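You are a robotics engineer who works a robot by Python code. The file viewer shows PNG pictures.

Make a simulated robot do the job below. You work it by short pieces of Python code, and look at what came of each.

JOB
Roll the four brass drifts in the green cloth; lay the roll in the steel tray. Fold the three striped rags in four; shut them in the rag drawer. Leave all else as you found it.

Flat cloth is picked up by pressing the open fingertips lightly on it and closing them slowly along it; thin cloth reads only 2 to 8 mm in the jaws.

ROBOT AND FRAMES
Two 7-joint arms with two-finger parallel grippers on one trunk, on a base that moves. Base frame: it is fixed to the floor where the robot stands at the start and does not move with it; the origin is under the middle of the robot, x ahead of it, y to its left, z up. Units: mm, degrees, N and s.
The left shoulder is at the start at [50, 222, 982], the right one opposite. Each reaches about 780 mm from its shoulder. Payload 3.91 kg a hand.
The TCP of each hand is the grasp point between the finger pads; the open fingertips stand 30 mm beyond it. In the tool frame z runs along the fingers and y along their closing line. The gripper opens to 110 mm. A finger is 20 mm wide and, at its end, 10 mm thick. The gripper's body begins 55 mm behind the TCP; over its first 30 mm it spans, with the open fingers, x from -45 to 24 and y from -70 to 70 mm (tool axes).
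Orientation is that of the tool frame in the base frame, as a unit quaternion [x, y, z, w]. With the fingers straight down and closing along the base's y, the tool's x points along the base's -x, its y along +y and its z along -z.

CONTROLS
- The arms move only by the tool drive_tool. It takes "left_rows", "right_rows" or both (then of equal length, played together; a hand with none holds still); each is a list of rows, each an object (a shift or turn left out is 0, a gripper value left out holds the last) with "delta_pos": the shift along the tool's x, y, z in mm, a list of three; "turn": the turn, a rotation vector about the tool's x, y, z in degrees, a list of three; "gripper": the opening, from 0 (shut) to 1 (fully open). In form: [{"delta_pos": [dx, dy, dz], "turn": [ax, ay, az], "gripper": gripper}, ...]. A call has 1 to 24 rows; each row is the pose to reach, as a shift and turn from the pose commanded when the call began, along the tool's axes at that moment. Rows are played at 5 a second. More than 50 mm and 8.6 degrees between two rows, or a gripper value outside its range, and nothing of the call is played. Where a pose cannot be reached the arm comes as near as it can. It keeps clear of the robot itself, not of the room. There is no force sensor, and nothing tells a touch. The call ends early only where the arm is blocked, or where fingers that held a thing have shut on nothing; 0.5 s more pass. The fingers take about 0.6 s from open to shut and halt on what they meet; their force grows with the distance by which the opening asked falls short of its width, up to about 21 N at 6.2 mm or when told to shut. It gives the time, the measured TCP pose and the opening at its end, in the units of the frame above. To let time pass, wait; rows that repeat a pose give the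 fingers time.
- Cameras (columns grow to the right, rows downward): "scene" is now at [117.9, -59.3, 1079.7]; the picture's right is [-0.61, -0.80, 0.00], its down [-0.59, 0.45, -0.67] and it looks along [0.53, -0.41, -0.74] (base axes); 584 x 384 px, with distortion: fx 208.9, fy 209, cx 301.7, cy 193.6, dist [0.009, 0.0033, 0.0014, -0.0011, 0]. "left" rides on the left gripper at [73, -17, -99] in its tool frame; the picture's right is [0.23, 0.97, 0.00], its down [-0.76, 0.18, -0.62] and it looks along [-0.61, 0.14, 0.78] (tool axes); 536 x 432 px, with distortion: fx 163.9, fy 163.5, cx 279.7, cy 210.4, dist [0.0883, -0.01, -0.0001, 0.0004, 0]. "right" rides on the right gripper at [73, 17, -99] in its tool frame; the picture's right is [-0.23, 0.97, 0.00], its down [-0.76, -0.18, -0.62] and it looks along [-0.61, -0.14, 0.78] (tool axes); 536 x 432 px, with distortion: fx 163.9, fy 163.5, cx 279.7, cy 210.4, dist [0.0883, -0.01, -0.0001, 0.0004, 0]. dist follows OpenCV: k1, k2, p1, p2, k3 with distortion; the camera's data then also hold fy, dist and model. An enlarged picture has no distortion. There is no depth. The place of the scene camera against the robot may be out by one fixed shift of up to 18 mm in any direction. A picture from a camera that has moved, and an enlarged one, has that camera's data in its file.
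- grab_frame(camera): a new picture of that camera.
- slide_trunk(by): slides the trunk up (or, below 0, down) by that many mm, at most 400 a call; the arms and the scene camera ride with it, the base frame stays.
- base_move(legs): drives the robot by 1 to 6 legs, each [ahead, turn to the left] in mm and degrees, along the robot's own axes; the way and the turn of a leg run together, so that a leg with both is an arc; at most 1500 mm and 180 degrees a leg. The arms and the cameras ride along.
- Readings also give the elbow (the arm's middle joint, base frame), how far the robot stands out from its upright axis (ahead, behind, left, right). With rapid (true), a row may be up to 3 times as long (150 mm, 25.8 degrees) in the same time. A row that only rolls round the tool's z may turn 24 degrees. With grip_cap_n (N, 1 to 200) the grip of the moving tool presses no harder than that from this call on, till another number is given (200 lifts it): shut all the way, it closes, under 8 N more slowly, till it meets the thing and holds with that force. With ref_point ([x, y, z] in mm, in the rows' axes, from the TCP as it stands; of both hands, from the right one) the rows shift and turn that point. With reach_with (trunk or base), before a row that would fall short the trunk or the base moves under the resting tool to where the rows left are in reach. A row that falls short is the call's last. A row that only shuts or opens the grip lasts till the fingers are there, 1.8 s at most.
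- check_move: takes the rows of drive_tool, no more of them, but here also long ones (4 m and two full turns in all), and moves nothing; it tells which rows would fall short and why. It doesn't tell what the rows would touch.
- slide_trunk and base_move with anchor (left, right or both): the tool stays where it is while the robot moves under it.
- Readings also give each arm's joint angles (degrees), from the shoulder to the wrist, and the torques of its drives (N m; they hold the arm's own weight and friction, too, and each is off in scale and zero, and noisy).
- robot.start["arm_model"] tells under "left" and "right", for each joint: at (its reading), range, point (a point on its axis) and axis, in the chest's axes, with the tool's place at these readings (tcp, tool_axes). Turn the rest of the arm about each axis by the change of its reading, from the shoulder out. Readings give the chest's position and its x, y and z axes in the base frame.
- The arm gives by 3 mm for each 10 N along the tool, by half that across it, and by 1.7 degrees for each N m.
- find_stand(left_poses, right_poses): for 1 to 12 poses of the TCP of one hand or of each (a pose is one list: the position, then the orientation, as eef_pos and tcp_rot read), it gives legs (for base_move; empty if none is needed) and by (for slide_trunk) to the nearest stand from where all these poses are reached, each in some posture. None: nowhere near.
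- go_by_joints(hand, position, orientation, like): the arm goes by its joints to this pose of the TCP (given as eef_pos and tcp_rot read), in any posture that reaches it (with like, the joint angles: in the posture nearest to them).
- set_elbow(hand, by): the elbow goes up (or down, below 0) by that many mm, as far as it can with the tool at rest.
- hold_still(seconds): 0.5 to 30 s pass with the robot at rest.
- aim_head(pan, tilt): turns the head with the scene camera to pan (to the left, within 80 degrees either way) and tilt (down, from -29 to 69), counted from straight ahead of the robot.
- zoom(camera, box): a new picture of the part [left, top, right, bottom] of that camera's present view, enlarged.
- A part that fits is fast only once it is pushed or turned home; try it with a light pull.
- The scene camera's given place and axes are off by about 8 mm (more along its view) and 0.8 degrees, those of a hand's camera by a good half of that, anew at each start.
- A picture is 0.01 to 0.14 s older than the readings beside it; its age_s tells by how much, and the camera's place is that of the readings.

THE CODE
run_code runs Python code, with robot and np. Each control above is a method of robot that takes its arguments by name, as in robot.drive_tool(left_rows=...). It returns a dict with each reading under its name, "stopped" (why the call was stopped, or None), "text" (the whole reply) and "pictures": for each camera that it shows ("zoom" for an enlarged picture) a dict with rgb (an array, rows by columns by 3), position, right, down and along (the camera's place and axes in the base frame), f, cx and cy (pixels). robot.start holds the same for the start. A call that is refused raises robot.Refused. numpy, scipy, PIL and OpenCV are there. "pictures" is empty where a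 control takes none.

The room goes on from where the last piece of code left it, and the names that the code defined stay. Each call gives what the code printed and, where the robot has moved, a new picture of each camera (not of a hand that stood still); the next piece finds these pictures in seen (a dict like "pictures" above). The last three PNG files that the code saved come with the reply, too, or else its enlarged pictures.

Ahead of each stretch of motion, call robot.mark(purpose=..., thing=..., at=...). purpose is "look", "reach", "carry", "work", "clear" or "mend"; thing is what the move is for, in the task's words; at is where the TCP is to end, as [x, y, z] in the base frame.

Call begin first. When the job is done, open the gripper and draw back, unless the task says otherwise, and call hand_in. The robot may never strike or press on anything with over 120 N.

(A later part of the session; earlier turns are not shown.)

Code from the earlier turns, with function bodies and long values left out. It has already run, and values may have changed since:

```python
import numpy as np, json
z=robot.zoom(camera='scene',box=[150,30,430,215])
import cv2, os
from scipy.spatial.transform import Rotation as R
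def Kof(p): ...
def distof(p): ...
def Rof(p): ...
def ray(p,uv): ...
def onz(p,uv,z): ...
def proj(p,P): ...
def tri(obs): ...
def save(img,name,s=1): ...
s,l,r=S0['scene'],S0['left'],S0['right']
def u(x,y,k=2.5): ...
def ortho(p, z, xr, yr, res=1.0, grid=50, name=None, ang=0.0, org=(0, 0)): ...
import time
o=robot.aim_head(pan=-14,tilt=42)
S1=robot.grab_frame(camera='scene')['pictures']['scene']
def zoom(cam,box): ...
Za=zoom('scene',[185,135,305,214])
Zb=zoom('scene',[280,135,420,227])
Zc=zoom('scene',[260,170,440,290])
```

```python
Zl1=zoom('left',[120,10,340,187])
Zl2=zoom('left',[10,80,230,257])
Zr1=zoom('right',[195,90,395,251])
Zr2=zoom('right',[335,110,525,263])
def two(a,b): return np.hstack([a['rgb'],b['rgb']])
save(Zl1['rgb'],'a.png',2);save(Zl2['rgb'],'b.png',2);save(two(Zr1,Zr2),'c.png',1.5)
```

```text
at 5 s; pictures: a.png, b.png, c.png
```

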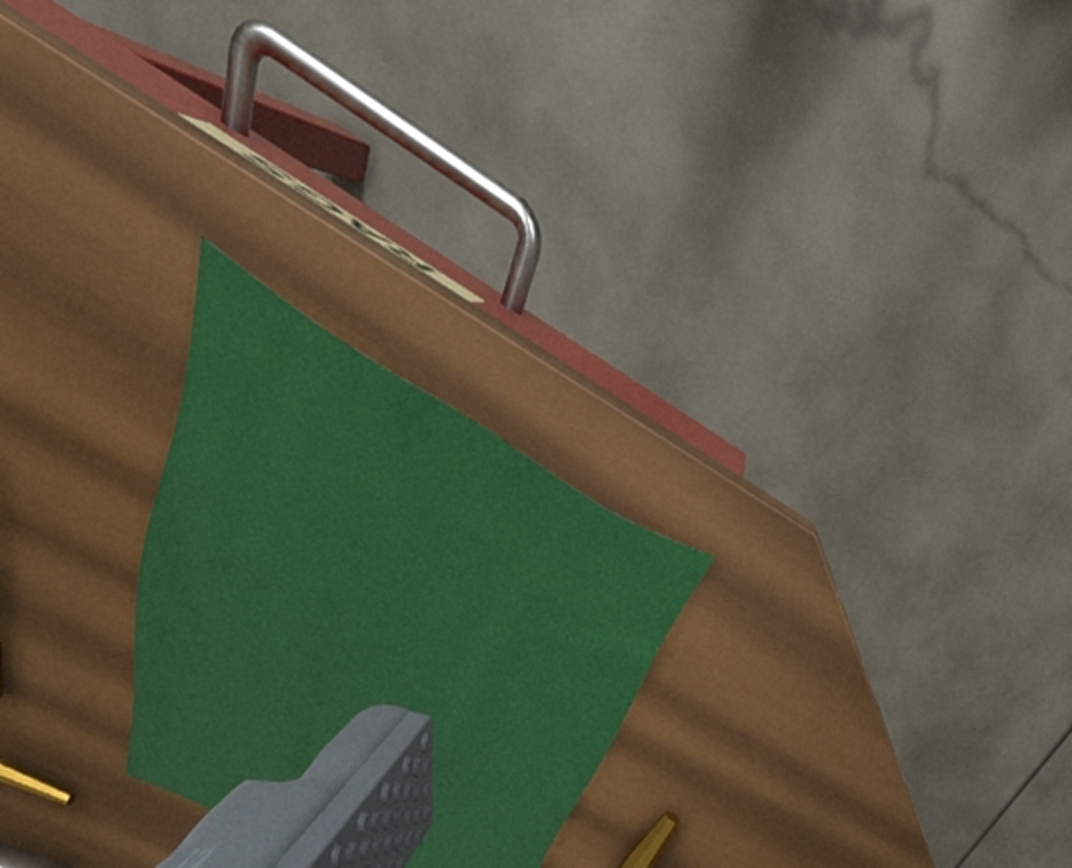

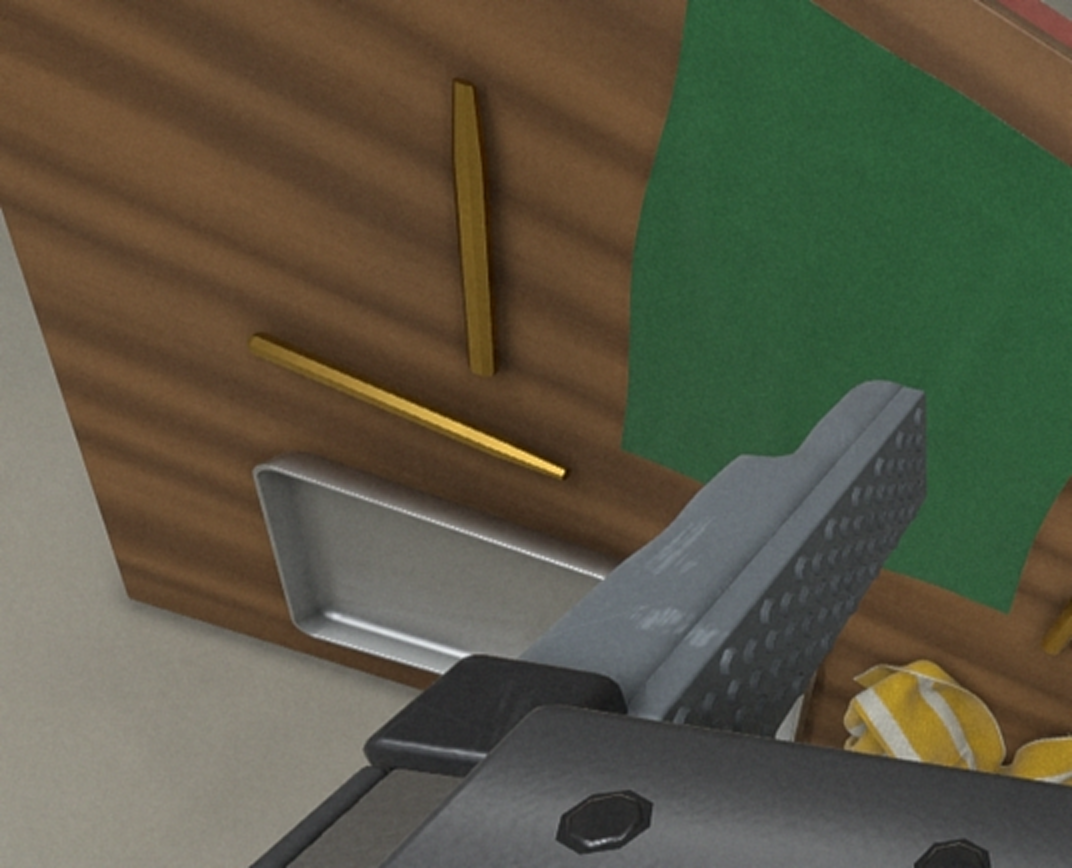

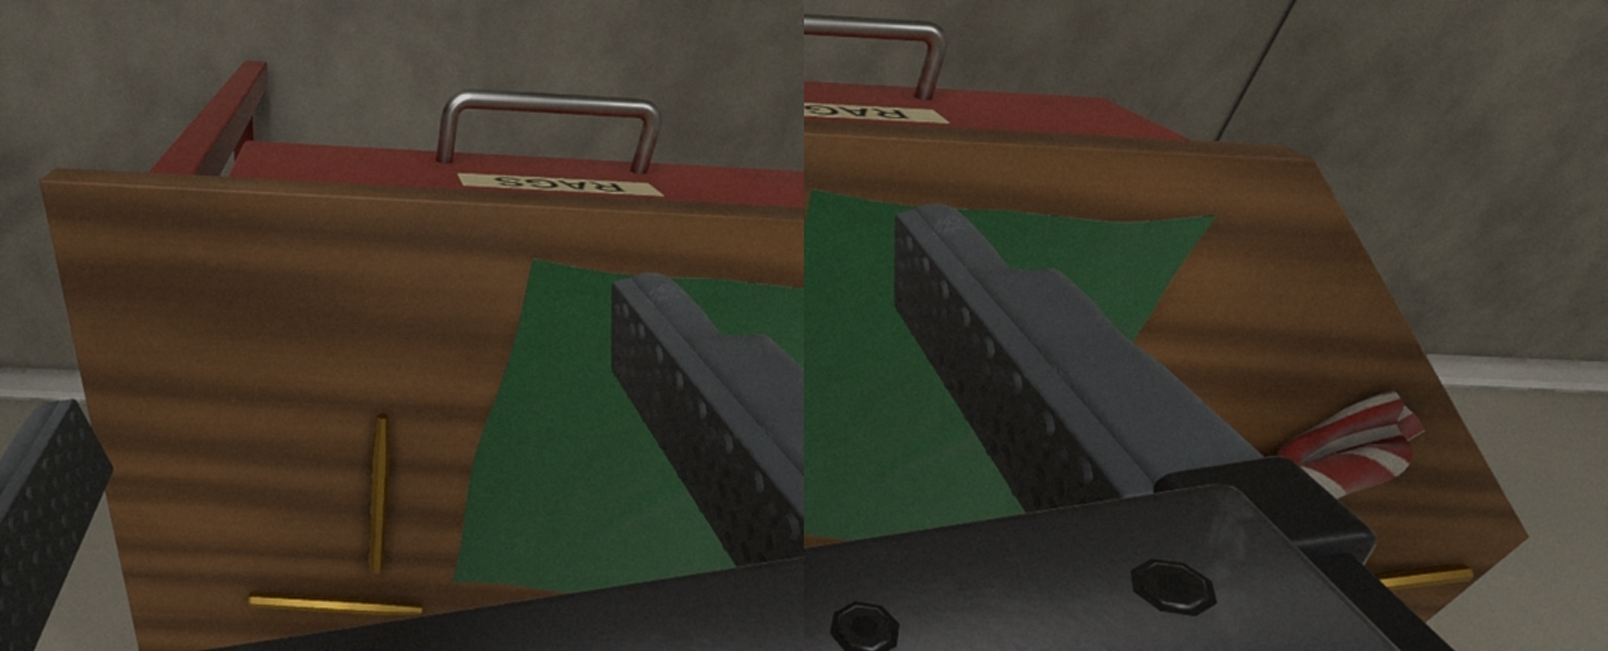

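```python
from scipy.optimize import least_squares
OBS=[]
def add(cam,p,k,d,sig=0.35,off=0):
    for n,(x,y) in d.items(): OBS.append((cam,p,np.array(u(x-off,y,k)),n,sig))
add('scene',Za,2,dict(bBL=(298,78),bCL=(27,449),cBL=(1088,433),Ah=(138,376),At=(513,333),Bt=(917,658)))
add('scene',Zb,2,dict(bBR=(1064,103),cBL=(142,373),cBR=(658,393),Ct=(702,346),Ch=(1028,362),Dh=(819,413),Dt=(922,651)))
add('scene',Zc,2,dict(cBL=(244,61),cBR=(643,77),cFL=(192,437),cFR=(726,464),bCF=(93,500),lTL=(515,572),lTR=(803,584),lBL=(509,608),lBR=(786,619),dBL=(200,659),dBR=(1054,697)))
add('left',Zl1,2,dict(cFR=(203,236),cFL=(714,559),cBR=(127,772),bCF=(818,533),lBL=(484,302),dBL=(745,454),Bt=(671,817)))
add('left',Zl2,2,dict(cBR=(622,447),cBL=(1009,613),bBR=(130,598),Dt=(463,82),Dh=(482,372),Ch=(254,343),Ct=(565,473)))
add('right',Zr1,1.5,dict(bFR=(42,183),cFR=(533,260),cBR=(453,581),lBR=(458,173),lBL=(648,183),lTL=(663,196),lTR=(462,186),dBR=(245,141),Dt=(382,416),Dh=(375,571),Ch=(250,601),Ct=(421,610)))
add('right',Zr2,1.5,dict(cFL=(1216,215),bCF=(1314,162),bCL=(1529,537),dBL=(1107,98),Ah=(1472,575)),off=804)
add('scene',s,2.5,dict(cFL=(479,402),cFR=(760,346),cBR=(686,229),bFR=(1040,305),bCF=(441,443),dBL=(540,540),lBL=(684,456),lBR=(811,425),lTL=(680,431),lTR=(812,400),bBR=(799,143)),sig=.7)
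add('scene',S1,2.5,dict(bFR=(1204,644)),sig=.7)
add('left',l,2.5,dict(cFL=(652,424),cFR=(25,74),cBR=(154,571),bCF=(740,390),dBL=(682,316),lBL=(440,181),Ct=(103,592)),sig=.6)
add('right',r,2.5,dict(cFR=(911,535),bFR=(341,464),dBL=(1172,403),dBR=(607,386),lBL=(1015,432),lBR=(814,427),lTR=(823,449),lTL=(1043,455)),sig=.6)
Zs0=z['pictures']['zoom']
add('scene',Zs0,1,dict(cFL=(86,274),cFR=(322,226),cBR=(260,127),bFR=(556,194),bBR=(353,55),lTL=(253,296),lTR=(363,269),lBL=(256,318),lBR=(361,290)),sig=.8)
CAL={c:np.zeros(9) for c in ('scene','left','right')}
def corr(p,cam,cal=None):
    c=CAL[cam] if cal is None else cal
    if p.get('corr'): return p
    q=dict(p);Rm=Rof(p);Rn=R.from_rotvec(np.radians(c[:3])).as_matrix()@Rm
    q['position']=np.array(p['position'])+Rm.T@c[3:6]+c[6:9]
    q['right'],q['down'],q['along']=Rn;q['corr']=True
    return q
FIX={}   # known points
PLANE={'bBL':0,'bCL':0,'bBR':0,'bCF':0,'bFR':0}
def ba(verbose=True,zprior=None):
    names=sorted({o[3] for o in OBS if o[3] not in FIX})
    X0={}
    for n in names:
        ob=[(corr(o[1],o[0]),o[2]) for o in OBS if o[3]==n]
        X0[n]=tri(ob)[0] if len({tuple(np.round(o[0]['position'])) for o in ob})>1 else onz(ob[0][0],[ob[0][1]],820)[0]
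    x0=np.r_[CAL['scene'],CAL['left'][:6],CAL['right'][:6],820,np.concatenate([X0[n] for n in names])]
    def unpack(x):
        cal={'scene':x[:9],'left':np.r_[x[9:15],0,0,0],'right':np.r_[x[15:21],0,0,0]}
        X={n:x[22+3*i:25+3*i] for i,n in enumerate(names)};X.update(FIX)
        return cal,x[21],X
    def res(x):
        cal,h,X=unpack(x);out=[];cache={}
        for cam,p,uv,n,sig in OBS:
            if id(p) not in cache: cache[id(p)]=corr(p,cam,cal[cam])
            sc=max(1,0.55*p['f']/(209 if cam=='scene' else 164))
            out+=list((proj(cache[id(p)],X[n])[0]-uv)/(sig*sc))
        out+=list(x[:3]/.5)+list(x[3:6]/np.array([4,4,7]))+list(x[6:9]/8)
        for k in (9,15): out+=list(x[k:k+3]/.3)+list(x[k+3:k+6]/np.array([2.5,2.5,4]))
        for n,dz in PLANE.items(): out.append((X[n][2]-h-dz)/.3)
        if zprior: out.append((h-zprior[0])/zprior[1])
        return np.array(out)
    sol=least_squares(res,x0,loss='soft_l1',f_scale=2)
    cal,h,X=unpack(sol.x)
    C=np.linalg.pinv(sol.jac.T@sol.jac);sd=np.sqrt(np.diag(C))
    if verbose:
        for c in cal: print(c,np.round(cal[c],2).tolist())
        print('h',round(h,1),'+-',round(sd[21],1),'rms',np.sqrt(np.mean(sol.fun**2)).round(2))
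        for i,n in enumerate(names): print(n,X[n],sd[22+3*i:25+3*i])
        rr=sol.fun[:2*len(OBS)].reshape(-1,2)
        for o,e in zip(OBS,rr):
            if np.linalg.norm(e)>3: print('bad',o[0],o[3],e)
    return cal,h,X
cal,H,LM=ba()
```

```text
scene [-0.6, 0.11, 0.21, 4.64, 5.92, -13.84, -4.54, 4.66, 0.25]
left [-0.49, 0.12, 0.25, 0.26, 0.28, -0.02, 0.0, 0.0, 0.0]
right [-0.5, 0.26, 0.01, -0.67, 0.22, 1.12, 0.0, 0.0, 0.0]
h 819.8 +- 2.6 rms 1.19
Ah [878.9 212.9 833.1] [3.4 3.  2.9]
At [714.8  45.3 936.7] [1.2 2.4 1.8]
Bt [639.9 -71.  830.7] [3.  2.2 3.6]
Ch [ 664.1 -563.5  830.1] [2.9 2.6 2.8]
Ct [ 711.7 -421.8  828.4] [2.6 2.4 2.6]
Dh [ 655.3 -451.2  827.4] [2.7 2.3 2.8]
Dt [ 508.4 -415.   827.9] [2.4 2.1 2.7]
bBL [1154.7  169.8  819.8] [4.3 3.7 2.6]
bBR [ 889.1 -742.9  819.8] [3.6 3.5 2.6]
bCF [472.5 -26.8 819.9] [2.3 1.9 2.6]
bCL [856.8 256.3 819.7] [3.1 2.9 2.6]
bFR [ 314.2 -573.2  819.8] [2.5 2.1 2.6]
cBL [ 758.4 -158.8  825.3] [3.7 2.5 3.7]
cBR [ 689.4 -389.6  822.4] [2.5 2.3 2.6]
cFL [494.2 -74.  822.6] [2.3 1.9 2.6]
cFR [ 422.4 -303.7  823.1] [2.2 1.9 2.5]
dBL [464.  -67.3 680. ] [2.3 1.9 2.7]
dBR [ 344.7 -478.9  675.8] [2.5 2.1 3.3]
lBL [ 421.6 -210.2  741.6] [2.2 1.9 2.6]
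lBR [ 385.1 -334.7  741.8] [2.3 1.9 2.7]
lTL [ 422.5 -210.3  770.9] [2.3 1.9 2.6]
lTR [ 385.8 -335.7  771.2] [2.3 1.9 2.7]
bad scene bCF [-9.   1.9]
bad left bCF [0.2 9.3]
at 5 s; pictures: none, as the robot has not moved
```

```python
CAL.update(cal);H=820.0
ANG=-16.2
RB=R.from_euler('z',ANG,degrees=True).as_matrix()
def B2W(p): return np.array(p,float)@RB.T
def W2B(p): return np.array(p,float)@RB
for n in LM: print(n,W2B(LM[n]))
ST=o
def pose(hand,st=None):
    st=st or ST
    return np.array(st[hand+'_eef_pos'],float),R.from_quat(st[hand+'_tcp_rot'])
def rowto(P0,R0,P,Rr,g=None):
    d={'delta_pos':[float(x) for x in R0.inv().apply(np.array(P)-P0)],'turn':[float(x) for x in np.degrees((R0.inv()*Rr).as_rotvec())]}
    if g is not None: d['gripper']=float(np.clip(g,0,1))
    return d
P0,R0=pose('right')
for x in (300,250,200,150,100):
    try:
        c=robot.check_move(right_rows=[rowto(P0,R0,[400,-200,900],R0),rowto(P0,R0,[400,0,850],R0),rowto(P0,R0,[x,0,850],R0)])
        print(x,c['text'])
    except robot.Refused as e: print(x,e)
print(c.keys())
print('wheel',onz(corr(s,'scene'),[u(775,790),u(800,820),u(725,865)],100), onz(corr(r,'right'),[u(920,40)],80))
```

```text
Ah [784.6 449.7 833.1]
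At [673.8 243.  936.7]
Bt [634.3 110.3 830.7]
Ch [ 795.  -355.8  830.1]
Ct [ 801.1 -206.5  828.4]
Dh [ 755.2 -250.5  827.4]
Dt [ 604.  -256.7  827.9]
bBL [1061.5  485.2  819.8]
bBR [1061.  -465.3  819.8]
bCF [461.2 106.1 819.9]
bCL [751.3 485.1 819.7]
bFR [ 461.7 -462.8  819.8]
cBL [772.6  59.1 825.3]
cBR [ 770.8 -181.7  822.4]
cFL [495.2  66.8 822.6]
cFR [ 490.4 -173.8  823.1]
dBL [464.4  64.8 680. ]
dBR [ 464.6 -363.7  675.8]
lBL [463.5 -84.2 741.6]
lBR [ 463.2 -214.   741.8]
lTL [464.4 -84.1 770.9]
lTR [ 464.1 -214.8  771.2]
300 right hand would fall short: row 1, 2, 3 (row 1: joint 1, 2 at its end (1 is at the shoulder); short by 5.0 mm and 0.0 degrees; another posture of the arm reaches the last pose; with reach_with the robot looks for a place from which the rows are in reach)
250 right hand would fall short: row 1, 2, 3 (row 1: joint 1, 2 at its end (1 is at the shoulder); short by 5.0 mm and 0.0 degrees; another posture of the arm reaches the last pose; with reach_with the robot looks for a place from which the rows are in reach)
200 right hand would fall short: row 1, 2, 3 (row 1: joint 1, 2 at its end (1 is at the shoulder); short by 5.0 mm and 0.0 degrees; the last pose is in reach with the trunk moved by -100.0 mm; with reach_with the robot looks for a place from which the rows are in reach)
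150 right hand would fall short: row 1, 2, 3 (row 1: joint 1, 2 at its end (1 is at the shoulder); short by 5.0 mm and 0.0 degrees; no clear posture reaches the last pose from here; it does with the base -100.0 mm ahead and 0.0 to the left; it does with the tool turned by [0.0, 30.0, 0.0] degrees about the base axes; with reach_with the robot looks for a place from which the rows are in reach)
100 right hand would fall short: row 1, 2, 3 (row 1: joint 1, 2 at its end (1 is at the shoulder); short by 5.0 mm and 0.0 degrees; no clear posture reaches the last pose from here; it does with the base -100.0 mm ahead and 0.0 to the left and the trunk moved by -150.0; with reach_with the robot looks for a place from which the rows are in reach)
dict_keys(['stopped', 'text', 'right hand would fall short', 'pictures'])
wheel [[ 252.6 -208.8  100. ]
 [ 195.3 -214.6  100. ]
 [ 220.2  -85.3  100. ]] [[179.1 -46.6  80. ]]
at 5 s; pictures: scene
```

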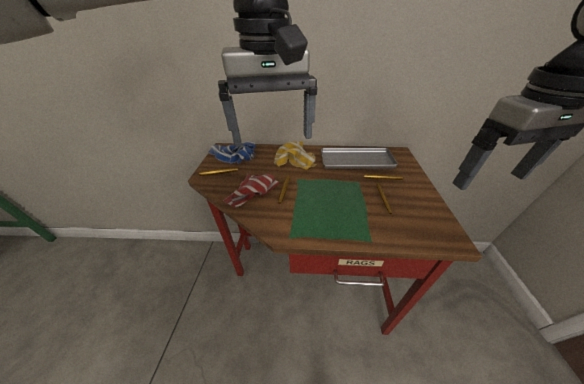

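```python
AM=robot.start['arm_model']
def rotm(a,t):
    K=np.array([[0,-a[2],a[1]],[a[2],0,-a[0]],[-a[1],a[0],0]]);return np.eye(3)+np.sin(t)*K+(1-np.cos(t))*K@K
MD={}
for h_ in ('left','right'):
    m=AM[h_];ax=np.array(m['axis'],float);ax/=np.linalg.norm(ax,axis=1,keepdims=True)
    ta=np.array(m['tool_axes'],float).T;u_,s_,vt=np.linalg.svd(ta)
    MD[h_]=dict(at=np.array(m['at']),rng=np.array(m['range']),pt=np.array(m['point'],float),ax=ax,tcp=np.array(m['tcp'],float),R=u_@vt)
def fk(hand,q,full=False):
    m=MD[hand];Rr=np.eye(3);t=np.zeros(3);A=[];Pt=[]
    for i in range(7):
        A.append(Rr@m['ax'][i]);Pt.append(Rr@m['pt'][i]+t)
        Ri=rotm(m['ax'][i],np.radians(q[i]-m['at'][i]))
        t=t+Rr@(m['pt'][i]-Ri@m['pt'][i]);Rr=Rr@Ri
    P=Rr@m['tcp']+t;Ro=Rr@m['R']
    return (P,Ro,np.array(A),np.array(Pt)) if full else (P,Ro)
def ik(hand,P,Rm,q0,it=60,center=0.15):
    m=MD[hand];q=np.array(q0,float);lo,hi=m['rng'][:,0]+1,m['rng'][:,1]-1;mid=(lo+hi)/2;half=(hi-lo)/2
    for k in range(it):
        p,ro,A,Pt=fk(hand,q,True)
        e=np.r_[P-p,200*R.from_matrix(Rm@ro.T).as_rotvec()]
        J=np.vstack([np.cross(A,p-Pt).T,200*A.T])
        n=np.linalg.norm(e)
        if n<.3 and k>it//3: break
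        es=e*min(1,60/max(n,1e-9))
        Ji=J.T@np.linalg.inv(J@J.T+25*np.eye(6))
        x=(q-mid)/half;g=-center*np.sign(x)*np.abs(x)**5*(k<it*.7)
        dq=Ji@es+(np.eye(7)-Ji@J)@g
        q=np.clip(q+np.degrees(dq),lo,hi)
    p,ro=fk(hand,q)
    err=np.linalg.norm(np.r_[P-p,200*R.from_matrix(Rm@ro.T).as_rotvec()])
    return q,err,float(np.min(np.minimum(q-m['rng'][:,0],m['rng'][:,1]-q)))
DOWN=R.from_quat([0,1,0,0])
def Rb(yaw=0,pitch=0,roll=0):
    """tool orientation in bench frame. yaw: about vertical (0: closes along v, camera toward robot).
    pitch>0: fingers point forward (+u), hand leans to robot. roll>0: fingers point left (+v)"""
    return R.from_euler('x',roll,degrees=True)*R.from_euler('y',-pitch,degrees=True)*R.from_euler('z',yaw,degrees=True)*DOWN
RBw=R.from_matrix(RB)
def feas(hand,stand,Pb,Rr,q0=None):
    su,sv,sz,sh=stand
    Rs=R.from_euler('z',-sh,degrees=True)
    P=Rs.apply(np.array(Pb,float)-[su,sv,sz])
    seeds=[q0] if q0 is not None else [[40,50,-30*(1 if hand=='left' else -1),90,90,-60,0],[30,90,0,100,110,-90,0],[60,20,0,80,0,-60,0],[40,40,0,80,-90,60,0]]
    best=None
    for sd in seeds:
        q,e,mg=ik(hand,P,(Rs*Rr).as_matrix(),sd)
        if best is None or (e<1,mg-e)>(best[1]<1,best[2]-best[1]): best=(q,e,mg)
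    return best
for h_ in ('left','right'):
    print(h_,fk(h_,ST[h_+'_joint angles'])[0],np.array(ST[h_+'_eef_pos'])-ST['chest position'])
    print(fk(h_,np.zeros(7),True))
print(Rb(0,30).apply([0,0,1]),Rb(0,0,30).apply([0,0,1]),Rb(90).as_matrix())
```

```text
left [462.4 -53.3 -30.5] [462.5 -53.1 -30.3]
(array([  50.1,  222.2, -775.6]), array([[-1., -0.,  0.],
       [-0.,  1., -0.],
       [-0., -0., -1.]]), array([[ 0., -1.,  0.],
       [ 1.,  0.,  0.],
       [-0.,  0.,  1.],
       [ 0., -1.,  0.],
       [-0.,  0.,  1.],
       [ 0., -1.,  0.],
       [-0.,  0.,  1.]]), array([[  50. ,  157.8,    0. ],
       [  50. ,  222.2,    0. ],
       [  50. ,  222.2,  -89.3],
       [  70. ,  222.3, -297.6],
       [  50. ,  222.3, -389.7],
       [  50. ,  222.3, -585.6],
       [  50. ,  222.3, -640.6]]))
right [ 325.1 -398.1  -78.9] [ 325.2 -398.2  -79. ]
(array([  50.1, -222.3, -775.7]), array([[-1., -0., -0.],
       [-0.,  1., -0.],
       [ 0., -0., -1.]]), array([[ 0., -1.,  0.],
       [-1.,  0., -0.],
       [ 0., -0., -1.],
       [-0., -1.,  0.],
       [ 0., -0., -1.],
       [-0., -1.,  0.],
       [-0., -0., -1.]]), array([[  50. , -157.8,    0. ],
       [  50. , -222.2,    0. ],
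       [  50. , -222.2,  -89.3],
       [  70.1, -222.2, -297.7],
       [  50.1, -222.2, -389.8],
       [  50.1, -222.3, -585.7],
       [  50.1, -222.3, -640.7]]))
[ 0.5  0.  -0.9] [ 0.   0.5 -0.9] [[-0. -1.  0.]
 [-1.  0.  0.]
 [-0.  0. -1.]]
at 5 s; pictures: none, as the robot has not moved
```

```python
def fmap(hand,stand,Rr,z=850,us=range(950,449,-50),vs=range(400,-451,-75)):
    print(hand,stand);print('     '+''.join('%6d'%v for v in vs))
    for uu in us:
        line='%5d'%uu
        for vv in vs:
            q,e,mg=feas(hand,stand,[uu,vv,z],Rr)
            line+='%6d'%mg if e<1 else '     .'
        print(line)
t=time.time()
fmap('right',(230,0,1212,0),Rb(0),us=range(900,449,-100),vs=range(250,-451,-100))
fmap('right',(230,0,1130,0),Rb(0),us=range(900,449,-100),vs=range(250,-451,-100))
fmap('right',(230,0,1212,0),Rb(0),z=1050,us=range(900,449,-100),vs=range(250,-451,-100))
print(time.time()-t)
```

```text
right (230, 0, 1212, 0)
        250   150    50   -50  -150  -250  -350  -450
  900     .     .     .     .     .     .     .     .
  800     .     .     .    19    29    29    30     .
  700     .     .    19    24    23    25    28    30
  600     .     8    23    22    21    28    26    30
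  500     .    10    26     8    11    13    19    31
right (230, 0, 1130, 0)
        250   150    50   -50  -150  -250  -350  -450
  900     .     .     .     .     .     .     .     .
  800     .     .     .    22    20    19    20    24
  700     .     .    19    17    16    17    19    21
  600     .     9    20    19    18    20    23    26
  500     .     9    19    16     6     4    10    24
right (230, 0, 1212, 0)
        250   150    50   -50  -150  -250  -350  -450
  900     .     .     .     .     .     .     .     .
  800     .     .     .    14    12    11    11    13
  700     .     1    15    14    13    11    10    10
  600     .     9    18    16    13    17    20    37
  500     .     9    22     5     2     1     7    21
3.9232125282287598
at 5 s; pictures: none, as the robot has not moved
```

```python
def sim_legs(x,y,hd,legs):
    for a,t in legs:
        th=np.radians(t);ch=a*np.sinc(th/2/np.pi);d=np.radians(hd)+th/2
        x+=ch*np.cos(d);y+=ch*np.sin(d);hd+=t
    return np.array([x,y,hd])
def plan_s(ub,vb,hb=0):
    x,y,hd=ST['robot x, y, heading'];T=B2W([ub,vb,0]);th=ANG+hb
    f=lambda p:(sim_legs(x,y,hd,[[p[0],p[1]],[p[0],th-hd-p[1]]])[:2]-T[:2])
    sgn=np.sign((T[0]-x)*np.cos(np.radians(hd))+(T[1]-y)*np.sin(np.radians(hd)))
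    p=least_squares(f,[100*sgn,0]).x
    return [[float(p[0]),float(p[1])],[float(p[0]),float(th-hd-p[1])]]
legs=plan_s(220,-30);print(legs)
Zac=corr(Za,'scene');Zbc=corr(Zb,'scene')
print('A',W2B(onz(Zac,[u(138,376,2),u(513,333,2)],826.5)))
print('B',W2B(onz(Zac,[u(1003,405,2),u(917,658,2)],826.5)))
print('C',W2B(onz(Zbc,[u(702,346,2),u(1028,362,2)],826.5)))
print('D',W2B(onz(Zbc,[u(819,413,2),u(922,651,2)],826.5)))
robot.mark(purpose='reach',thing='stand at the bench, for the brass drifts',at=[632,-270,1182])
ST=robot.base_move(legs=legs)
print(ST['text'])
ST=robot.aim_head(pan=0,tilt=52)
print(W2B(list(ST['robot x, y, heading'][:2])+[0]))
```

```text
[[113.82082931831808, -41.259141503970746], [113.82082931831808, 24.859141503970747]]
A [[792.3 455.  826.5]
 [830.  308.2 826.5]]
B [[788.4  94.8 826.5]
 [638.7 111.6 826.5]]
C [[ 803.9 -207.   826.5]
 [ 798.  -358.6  826.5]]
D [[ 754.9 -251.1  826.5]
 [ 606.5 -257.1  826.5]]
clock: 8.8
left_eef_pos: [631.9, -274.4, 1182.3]
left_tcp_rot: [0.141, 0.99, 0.0, -0.001]
left_gripper_width: 110.0
left_joint angles: [112.4, -1.2, -92.0, 62.5, 111.1, -98.1, 64.9]
left_joint torques: [13.53, 2.21, 4.93, -1.83, 0.04, -0.05, 0.0]
left_elbow: [570.0, 4.0, 1325.0]
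right_eef_pos: [403.3, -566.9, 1133.4]
right_tcp_rot: [0.143, 0.99, 0.002, 0.0]
right_gripper_width: 110.0
right_joint angles: [7.2, 106.6, 4.5, 115.7, 110.1, -93.1, 26.0]
right_joint torques: [4.48, 8.71, 5.52, -1.35, 0.09, 0.02, -0.12]
right_elbow: [117.0, -597.1, 1300.0]
trunk travel left (down, up): [-454.0, 28.0]
robot x, y, heading: [200.5, -97.4, -16.1]
stands out: [510.0, 290.0, 290.0, 580.0]
chest position: [202.6, -93.6, 1212.2]
chest axes: [[0.9597, -0.2809, 0.0002], [0.2809, 0.9597, 0.0001], [-0.0002, -0.0001, 1.0]]
head pan, tilt: [-14.0, 42.0]
[219.9 -37.5   0. ]
at 10 s; pictures: scene, right, left
```

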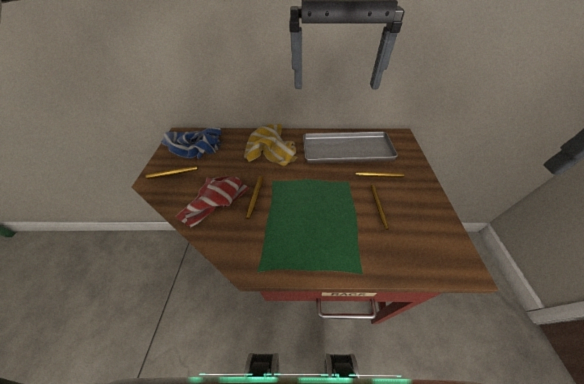

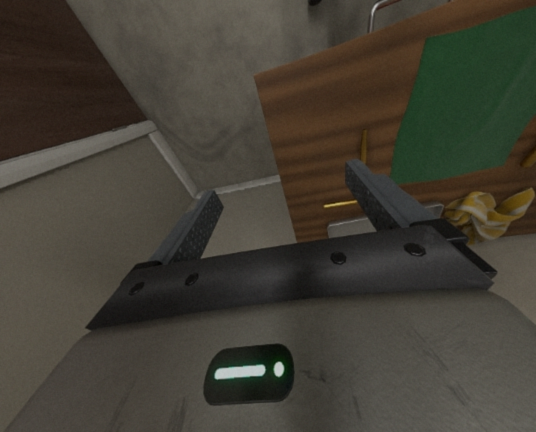

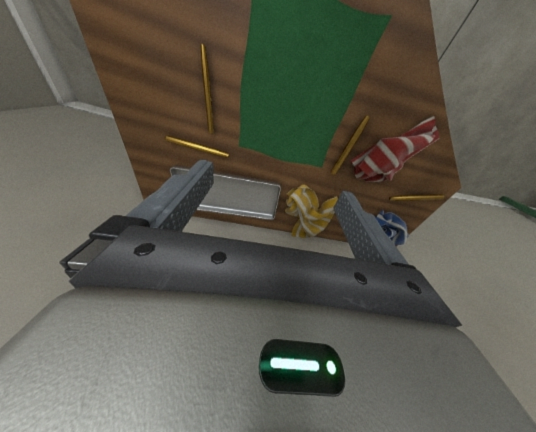

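```python
def warp(p,z,ur,vr,res):
    us=np.arange(ur[1],ur[0],-res);vs=np.arange(vr[1],vr[0],-res)
    U,V=np.meshgrid(us,vs,indexing='ij')
    P=B2W(np.c_[U.ravel(),V.ravel(),np.full(U.size,z)])
    C=(P-np.array(p['position']))@Rof(p).T
    zc=np.maximum(C[:,2],1e-3);x=C[:,0]/zc;y=C[:,1]/zc;r2=x*x+y*y
    k1,k2,p1,p2,k3=distof(p);f=1+k1*r2+k2*r2**2
    xd=x*f+2*p1*x*y+p2*(r2+2*x*x);yd=y*f+p1*(r2+2*y*y)+2*p2*x*y
    K=Kof(p);mu=(K[0,0]*xd+K[0,2]);mv=(K[1,1]*yd+K[1,2])
    hh,ww=p['rgb'].shape[:2]
    w=np.minimum(np.minimum(mu,ww-1-mu),np.minimum(mv,hh-1-mv));w[(C[:,2]<=0)|(r2>5.5)]=-1
    im=cv2.remap(np.ascontiguousarray(p['rgb']),mu.reshape(U.shape).astype(np.float32),mv.reshape(U.shape).astype(np.float32),cv2.INTER_CUBIC)
    return im,np.clip(w.reshape(U.shape),0,25)
def gridon(im,ur,vr,res,grid=50):
    im=np.ascontiguousarray(im);ov=im.copy()
    gu=np.arange(np.ceil(ur[0]/grid)*grid,ur[1],grid);gv=np.arange(np.ceil(vr[0]/grid)*grid,vr[1],grid)
    for g in gu: v=int(round((ur[1]-g)/res));cv2.line(ov,(0,v),(im.shape[1],v),(255,255,255),1)
    for g in gv: v=int(round((vr[1]-g)/res));cv2.line(ov,(v,0),(v,im.shape[0]),(255,255,255),1)
    im=cv2.addWeighted(im,.8,ov,.2,0)
    for g in gu: v=int(round((ur[1]-g)/res));cv2.putText(im,str(int(g)),(2,v-2),cv2.FONT_HERSHEY_SIMPLEX,.45,(0,255,255),1)
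    for g in gv: v=int(round((vr[1]-g)/res));cv2.putText(im,str(int(g)),(v+2,12),cv2.FONT_HERSHEY_SIMPLEX,.45,(0,255,255),1)
    return im
def frame(cam): return corr(robot.grab_frame(camera=cam)['pictures'][cam],cam)
def czoom(cam,box): return corr(zoom(cam,box),cam)
def gam(im,g=0.8): return (255*(np.asarray(im)/255.)**g).astype(np.uint8)
def tiles(cam,ur,vr,z,tw=170):
    p=frame(cam);hh,ww=p['rgb'].shape[:2]
    U,V=np.meshgrid(np.linspace(*ur,12),np.linspace(*vr,12))
    P=B2W(np.c_[U.ravel(),V.ravel(),np.full(U.size,z)]);C=(P-p['position'])@Rof(p).T
    ok=(C[:,2]>0)&((C[:,0]**2+C[:,1]**2)<5.5*C[:,2]**2)
    uv=proj(p,P[ok]);x0,y0=np.maximum(uv.min(0)-3,0);x1,y1=np.minimum(uv.max(0)+3,[ww,hh])
    th=tw*hh/ww;nx=max(1,int(np.ceil((x1-x0-12)/(tw-12))));ny=max(1,int(np.ceil((y1-y0-12)/(th-12))))
    out=[]
    for xa in (np.linspace(x0,x1-tw,nx) if nx>1 else [(x0+x1-tw)/2]):
        for ya in (np.linspace(y0,y1-th,ny) if ny>1 else [(y0+y1-th)/2]):
            xa=float(np.clip(xa,0,ww-tw));ya=float(np.clip(ya,0,hh-th))
            out.append(czoom(cam,[xa,ya,xa+tw,ya+th]))
    return p,out
def top(cam,ur,vr,z=822,res=0.6,name='top.png',tw=170,grid=50,g=.8):
    p,T=tiles(cam,ur,vr,z,tw)
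    im,w=warp(p,z,ur,vr,res);w=w*1e-3;acc=im*w[...,None];ws=w+1e-9
    for q in T:
        im,w=warp(q,z,ur,vr,res);acc=acc+im*w[...,None];ws=ws+w
    raw=(acc/ws[...,None]).astype(np.uint8)
    im=gam(raw,g)
    if grid: im=gridon(im,ur,vr,res,grid)
    if name: save(im,name)
    return dict(raw=raw,im=im,ur=ur,vr=vr,res=res,z=z,p=p,T=T)
def px2b(t,x,y,z=None):
    P=np.array([t['ur'][1]-y*t['res'],t['vr'][1]-x*t['res'],t['z']])
    if z is None: return P
    o=W2B(t['p']['position']);return o+(P-o)*(z-o[2])/(P[2]-o[2])
T2=top('scene',(420,1100),(-500,520),res=.7,name='a.png')
T2l=top('left',(420,1100),(-500,520),res=.7,name='b.png',tw=200)
```

```text
at 10 s; pictures: a.png, b.png
```

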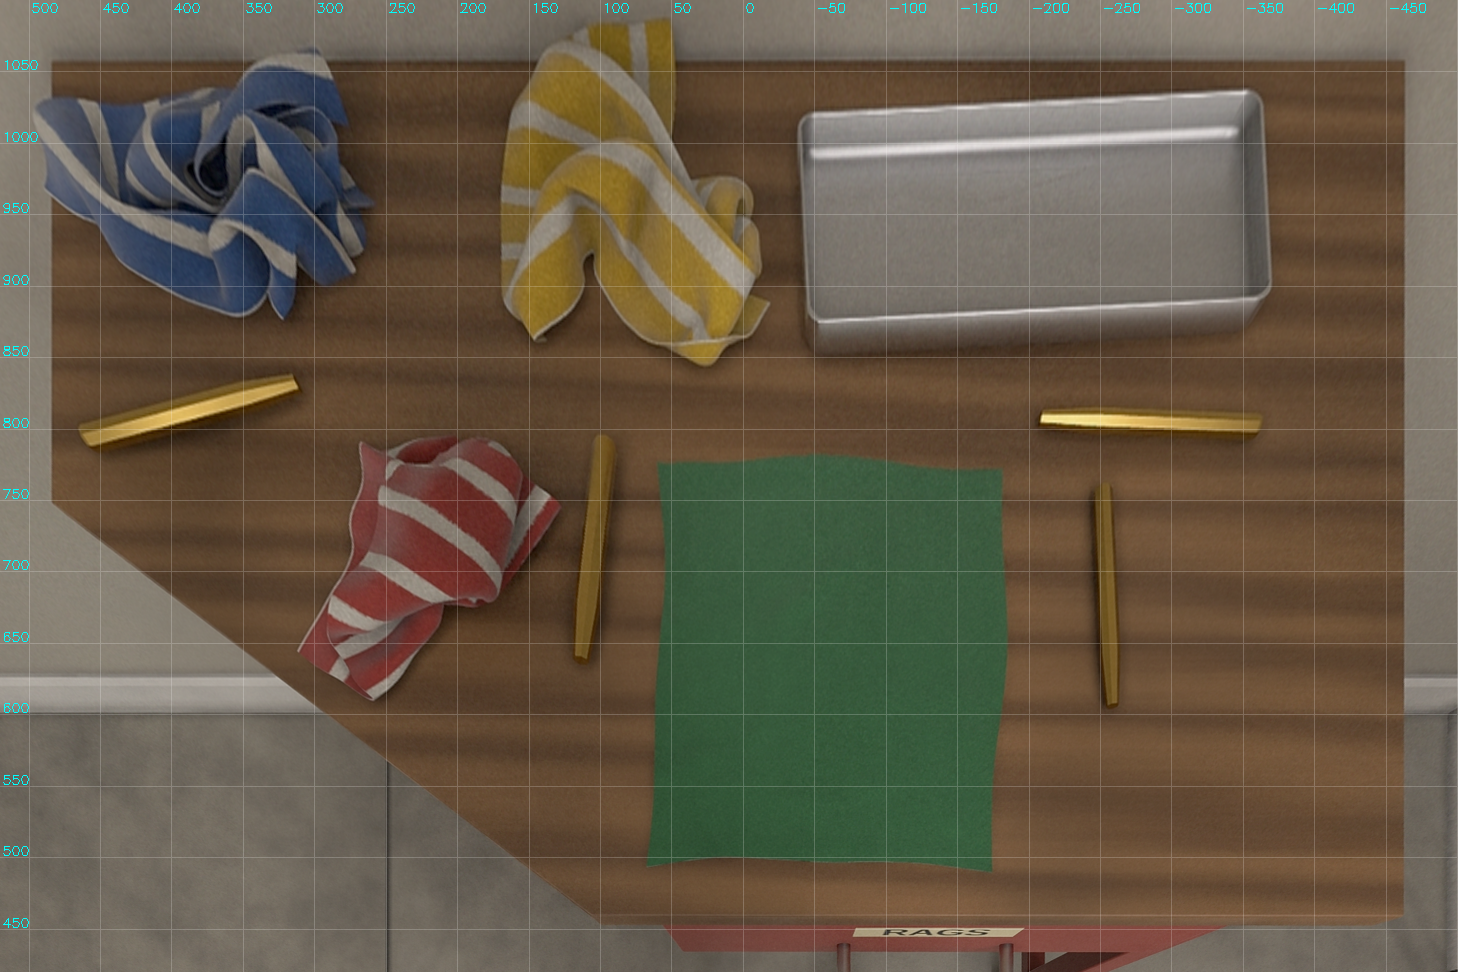

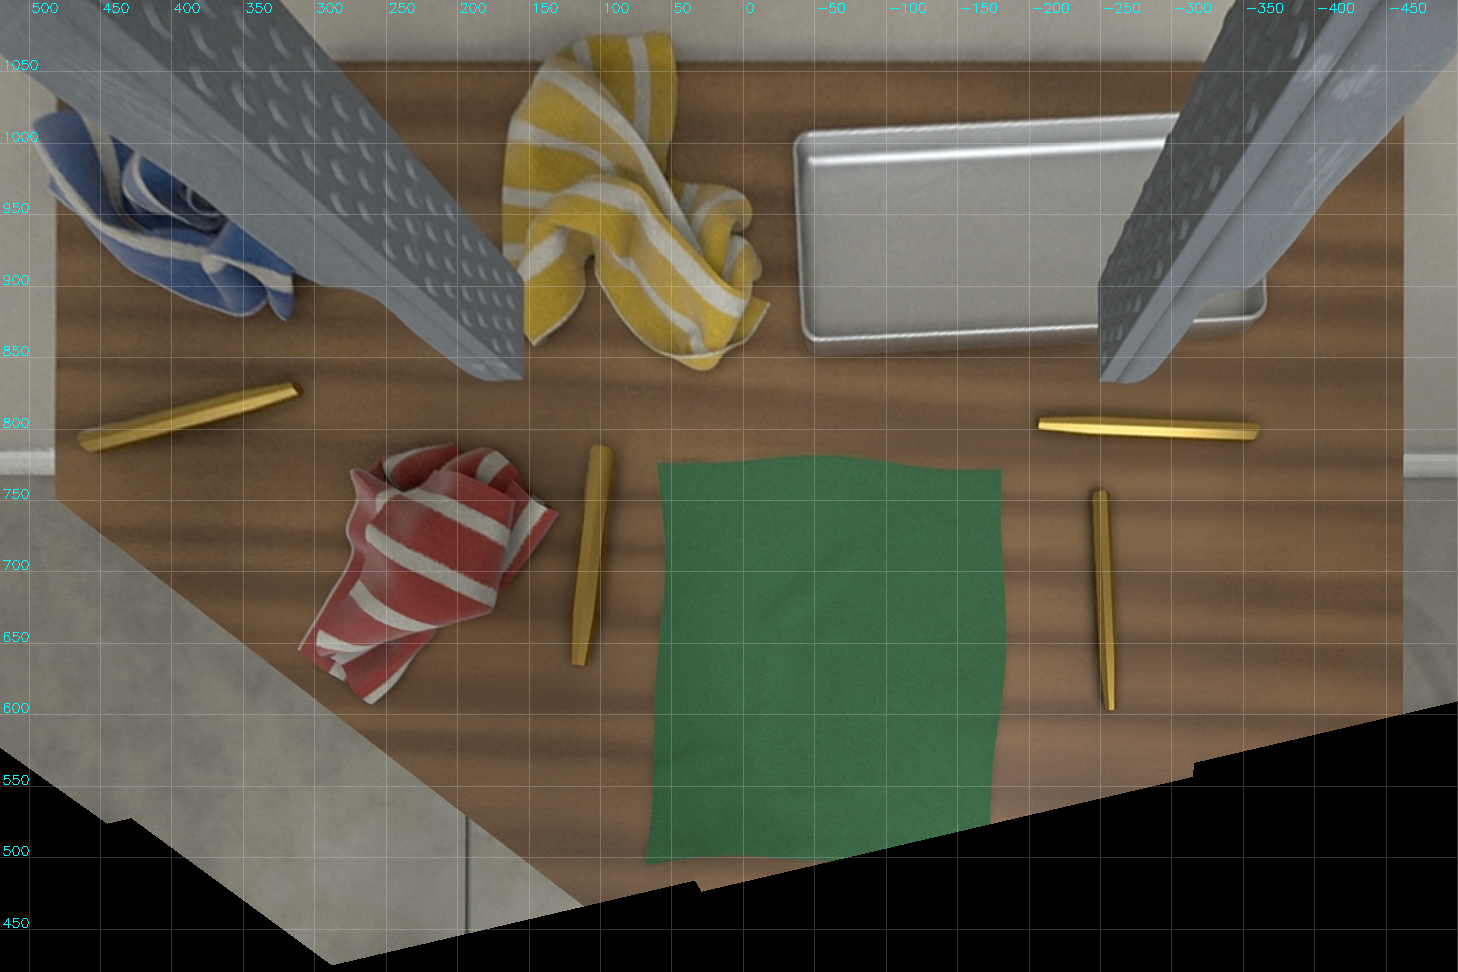

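```python
def look(cam,Pb,w=90,p=None):
    p=p or frame(cam);hh,ww=p['rgb'].shape[:2];c=proj(p,B2W(Pb))[0];th=w*hh/ww
    xa=np.clip(c[0]-w/2,0,ww-w);ya=np.clip(c[1]-th/2,0,hh-th)
    return czoom(cam,[xa,ya,xa+w,ya+th])
a=look('scene',[700,105,826],70);b=look('scene',[680,-255,826],70)
save(gam(two(a,b),.7),'a.png',1.3)
ims=[]
for ur,vr in (((620,810),(60,140)),((590,780),(-295,-215))):
    ims.append(top('left',ur,vr,z=826.5,res=.25,name=None,tw=90,grid=10)['im'])
save(np.hstack(ims),'b.png')
ims=[]
for ur,vr in (((770,850),(290,480)),((760,840),(-380,-190))):
    ims.append(top('left',ur,vr,z=826.5,res=.25,name=None,tw=90,grid=10)['im'])
save(np.vstack(ims),'c.png')
```

```text
at 10 s; pictures: a.png, b.png, c.png
```

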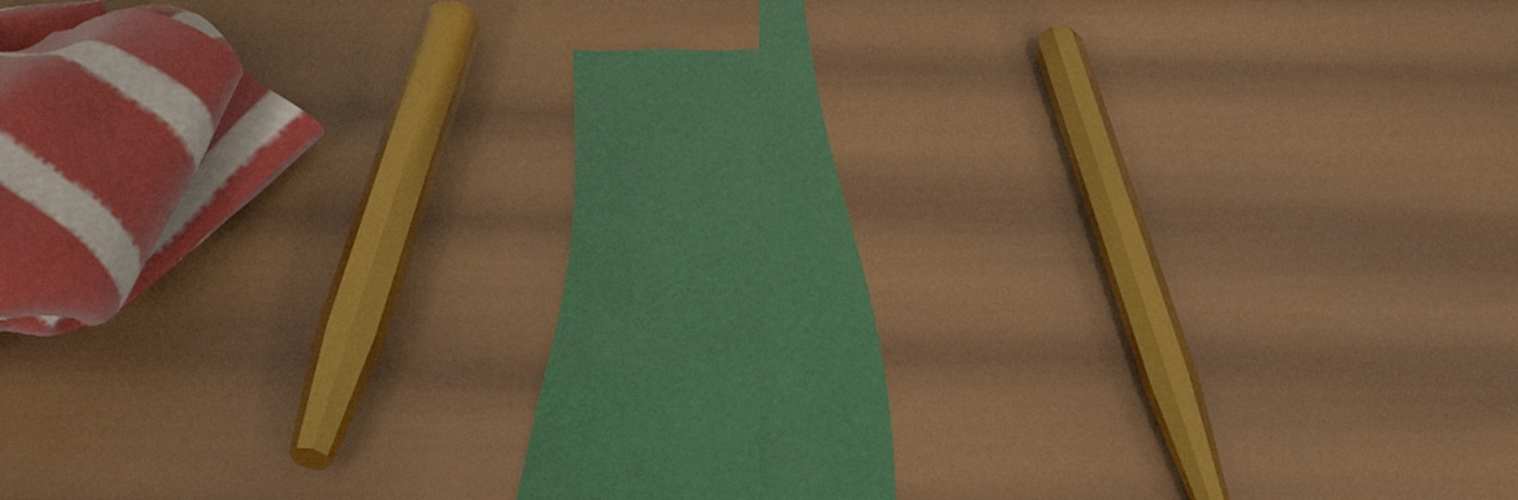

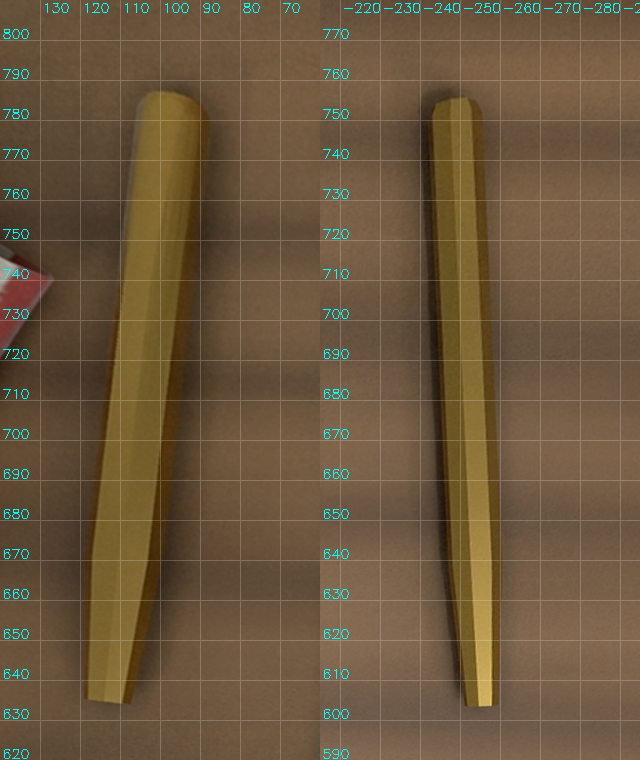

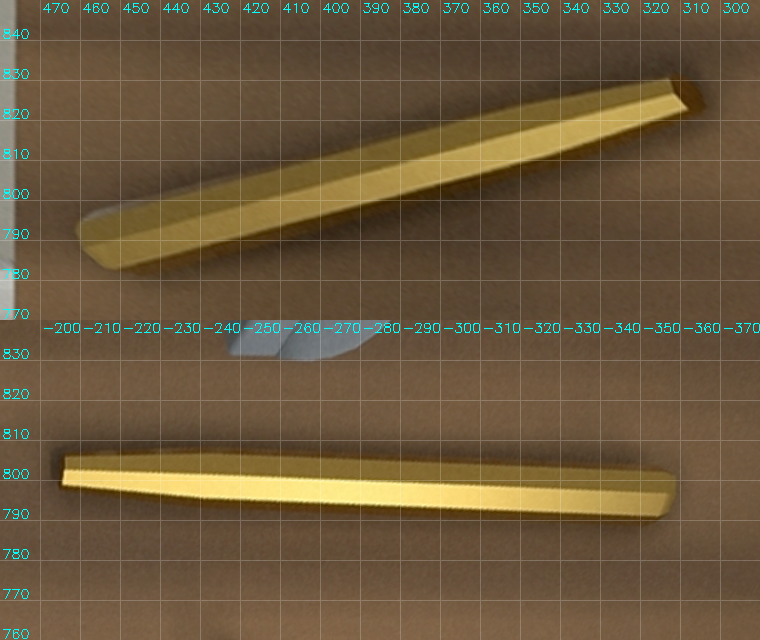

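```python
FT={}
for hand in ('left','right'):
    p=robot.grab_frame(camera=hand)['pictures'][hand];P,Rr=pose(hand)
    for sy in (-1,1):
        c=proj(p,P+Rr.apply([0,sy*56,24]))[0];w=70;th=w*432/536
        q=zoom(hand,[c[0]-w/2,c[1]-th/2,c[0]+w/2,c[1]+th/2]);FT[hand,sy]=(q,P,Rr)
ims=[]
for k,(q,P,Rr) in FT.items():
    im=gam(q['rgb'],.6).copy();qc=corr(q,k[0])
    for x in (-10,10):
        for y in (55,65):
            c=proj(qc,P+Rr.apply([x,k[1]*y,30]))[0];cv2.circle(im,tuple(int(round(v)) for v in c),2,(255,0,0),-1);print(k,x,y,c)
    ims.append(im)
save(np.vstack([np.hstack(ims[:2]),np.hstack(ims[2:])]),'a.png');print(ims[0].shape)
```

```text
('left', -1) -10 55 [294.1 276.7]
('left', -1) -10 65 [203.1 258.8]
('left', -1) 10 55 [293.8 112.6]
('left', -1) 10 65 [194.7  91.3]
('left', 1) -10 55 [221.3 260.8]
('left', 1) -10 65 [293.9 275.1]
('left', 1) 10 55 [292.6 128.9]
('left', 1) 10 65 [370.2 145.5]
('right', -1) -10 55 [325.8 261.1]
('right', -1) -10 65 [253.1 275.4]
('right', -1) 10 55 [254.5 128.4]
('right', -1) 10 65 [176.7 145.1]
('right', 1) -10 55 [260.  279.1]
('right', 1) -10 65 [350.6 261.2]
('right', 1) 10 55 [260.8 116. ]
('right', 1) 10 65 [359.6  94.7]
(434, 536, 3)
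at 10 s; pictures: a.png
```

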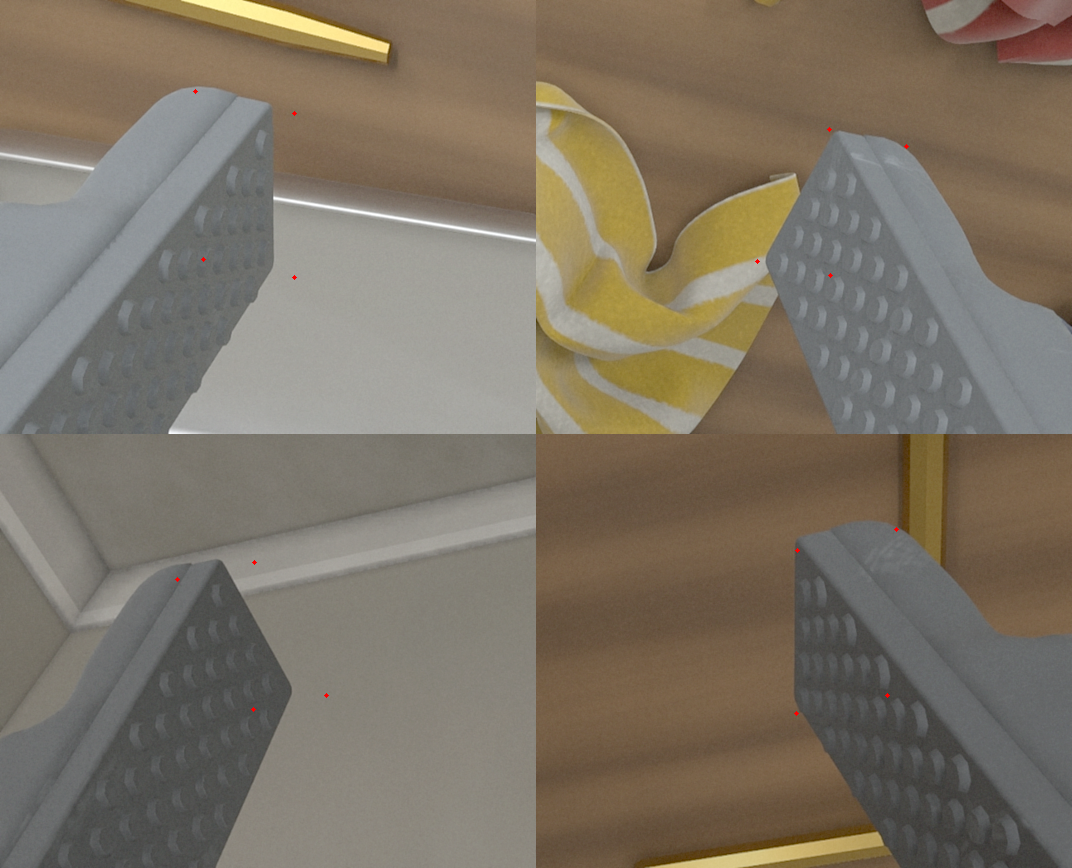

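```python
T2r=top('right',(420,1100),(-500,520),res=.7,name='b.png',tw=200,g=.65)
def crop(t,uv,hw=12,k=6):
    y=(t['ur'][1]-uv[0])/t['res'];x=(t['vr'][1]-uv[1])/t['res'];n=hw/t['res']
    M=np.array([[k,0,-(x-n)*k],[0,k,-(y-n)*k]],float);N=int(2*n*k)
    im=cv2.warpAffine(gam(t['raw'],.7),M,(N,N),flags=cv2.INTER_CUBIC)
    for d in range(-10,11,5):
        c=int(N/2+d/t['res']*k)
        for e in range(-10,11,5): cv2.circle(im,(c,int(N/2+e/t['res']*k)),2 if d==e==0 else 1,(0,255,255),-1)
    return im
pts=dict(cFL=(494,68),cFR=(490,-174),cBL=(776,60),cBR=(771,-181),bBR=(1057,-463),bFR=(460,-462),bCL=(749,484),bCF=(460,107))
save(np.vstack([np.hstack([crop(t,p,k=5) for p in pts.values()]) for t in (T2,T2l,T2r)]),'a.png')
```

```text
at 10 s; pictures: b.png, a.png
```

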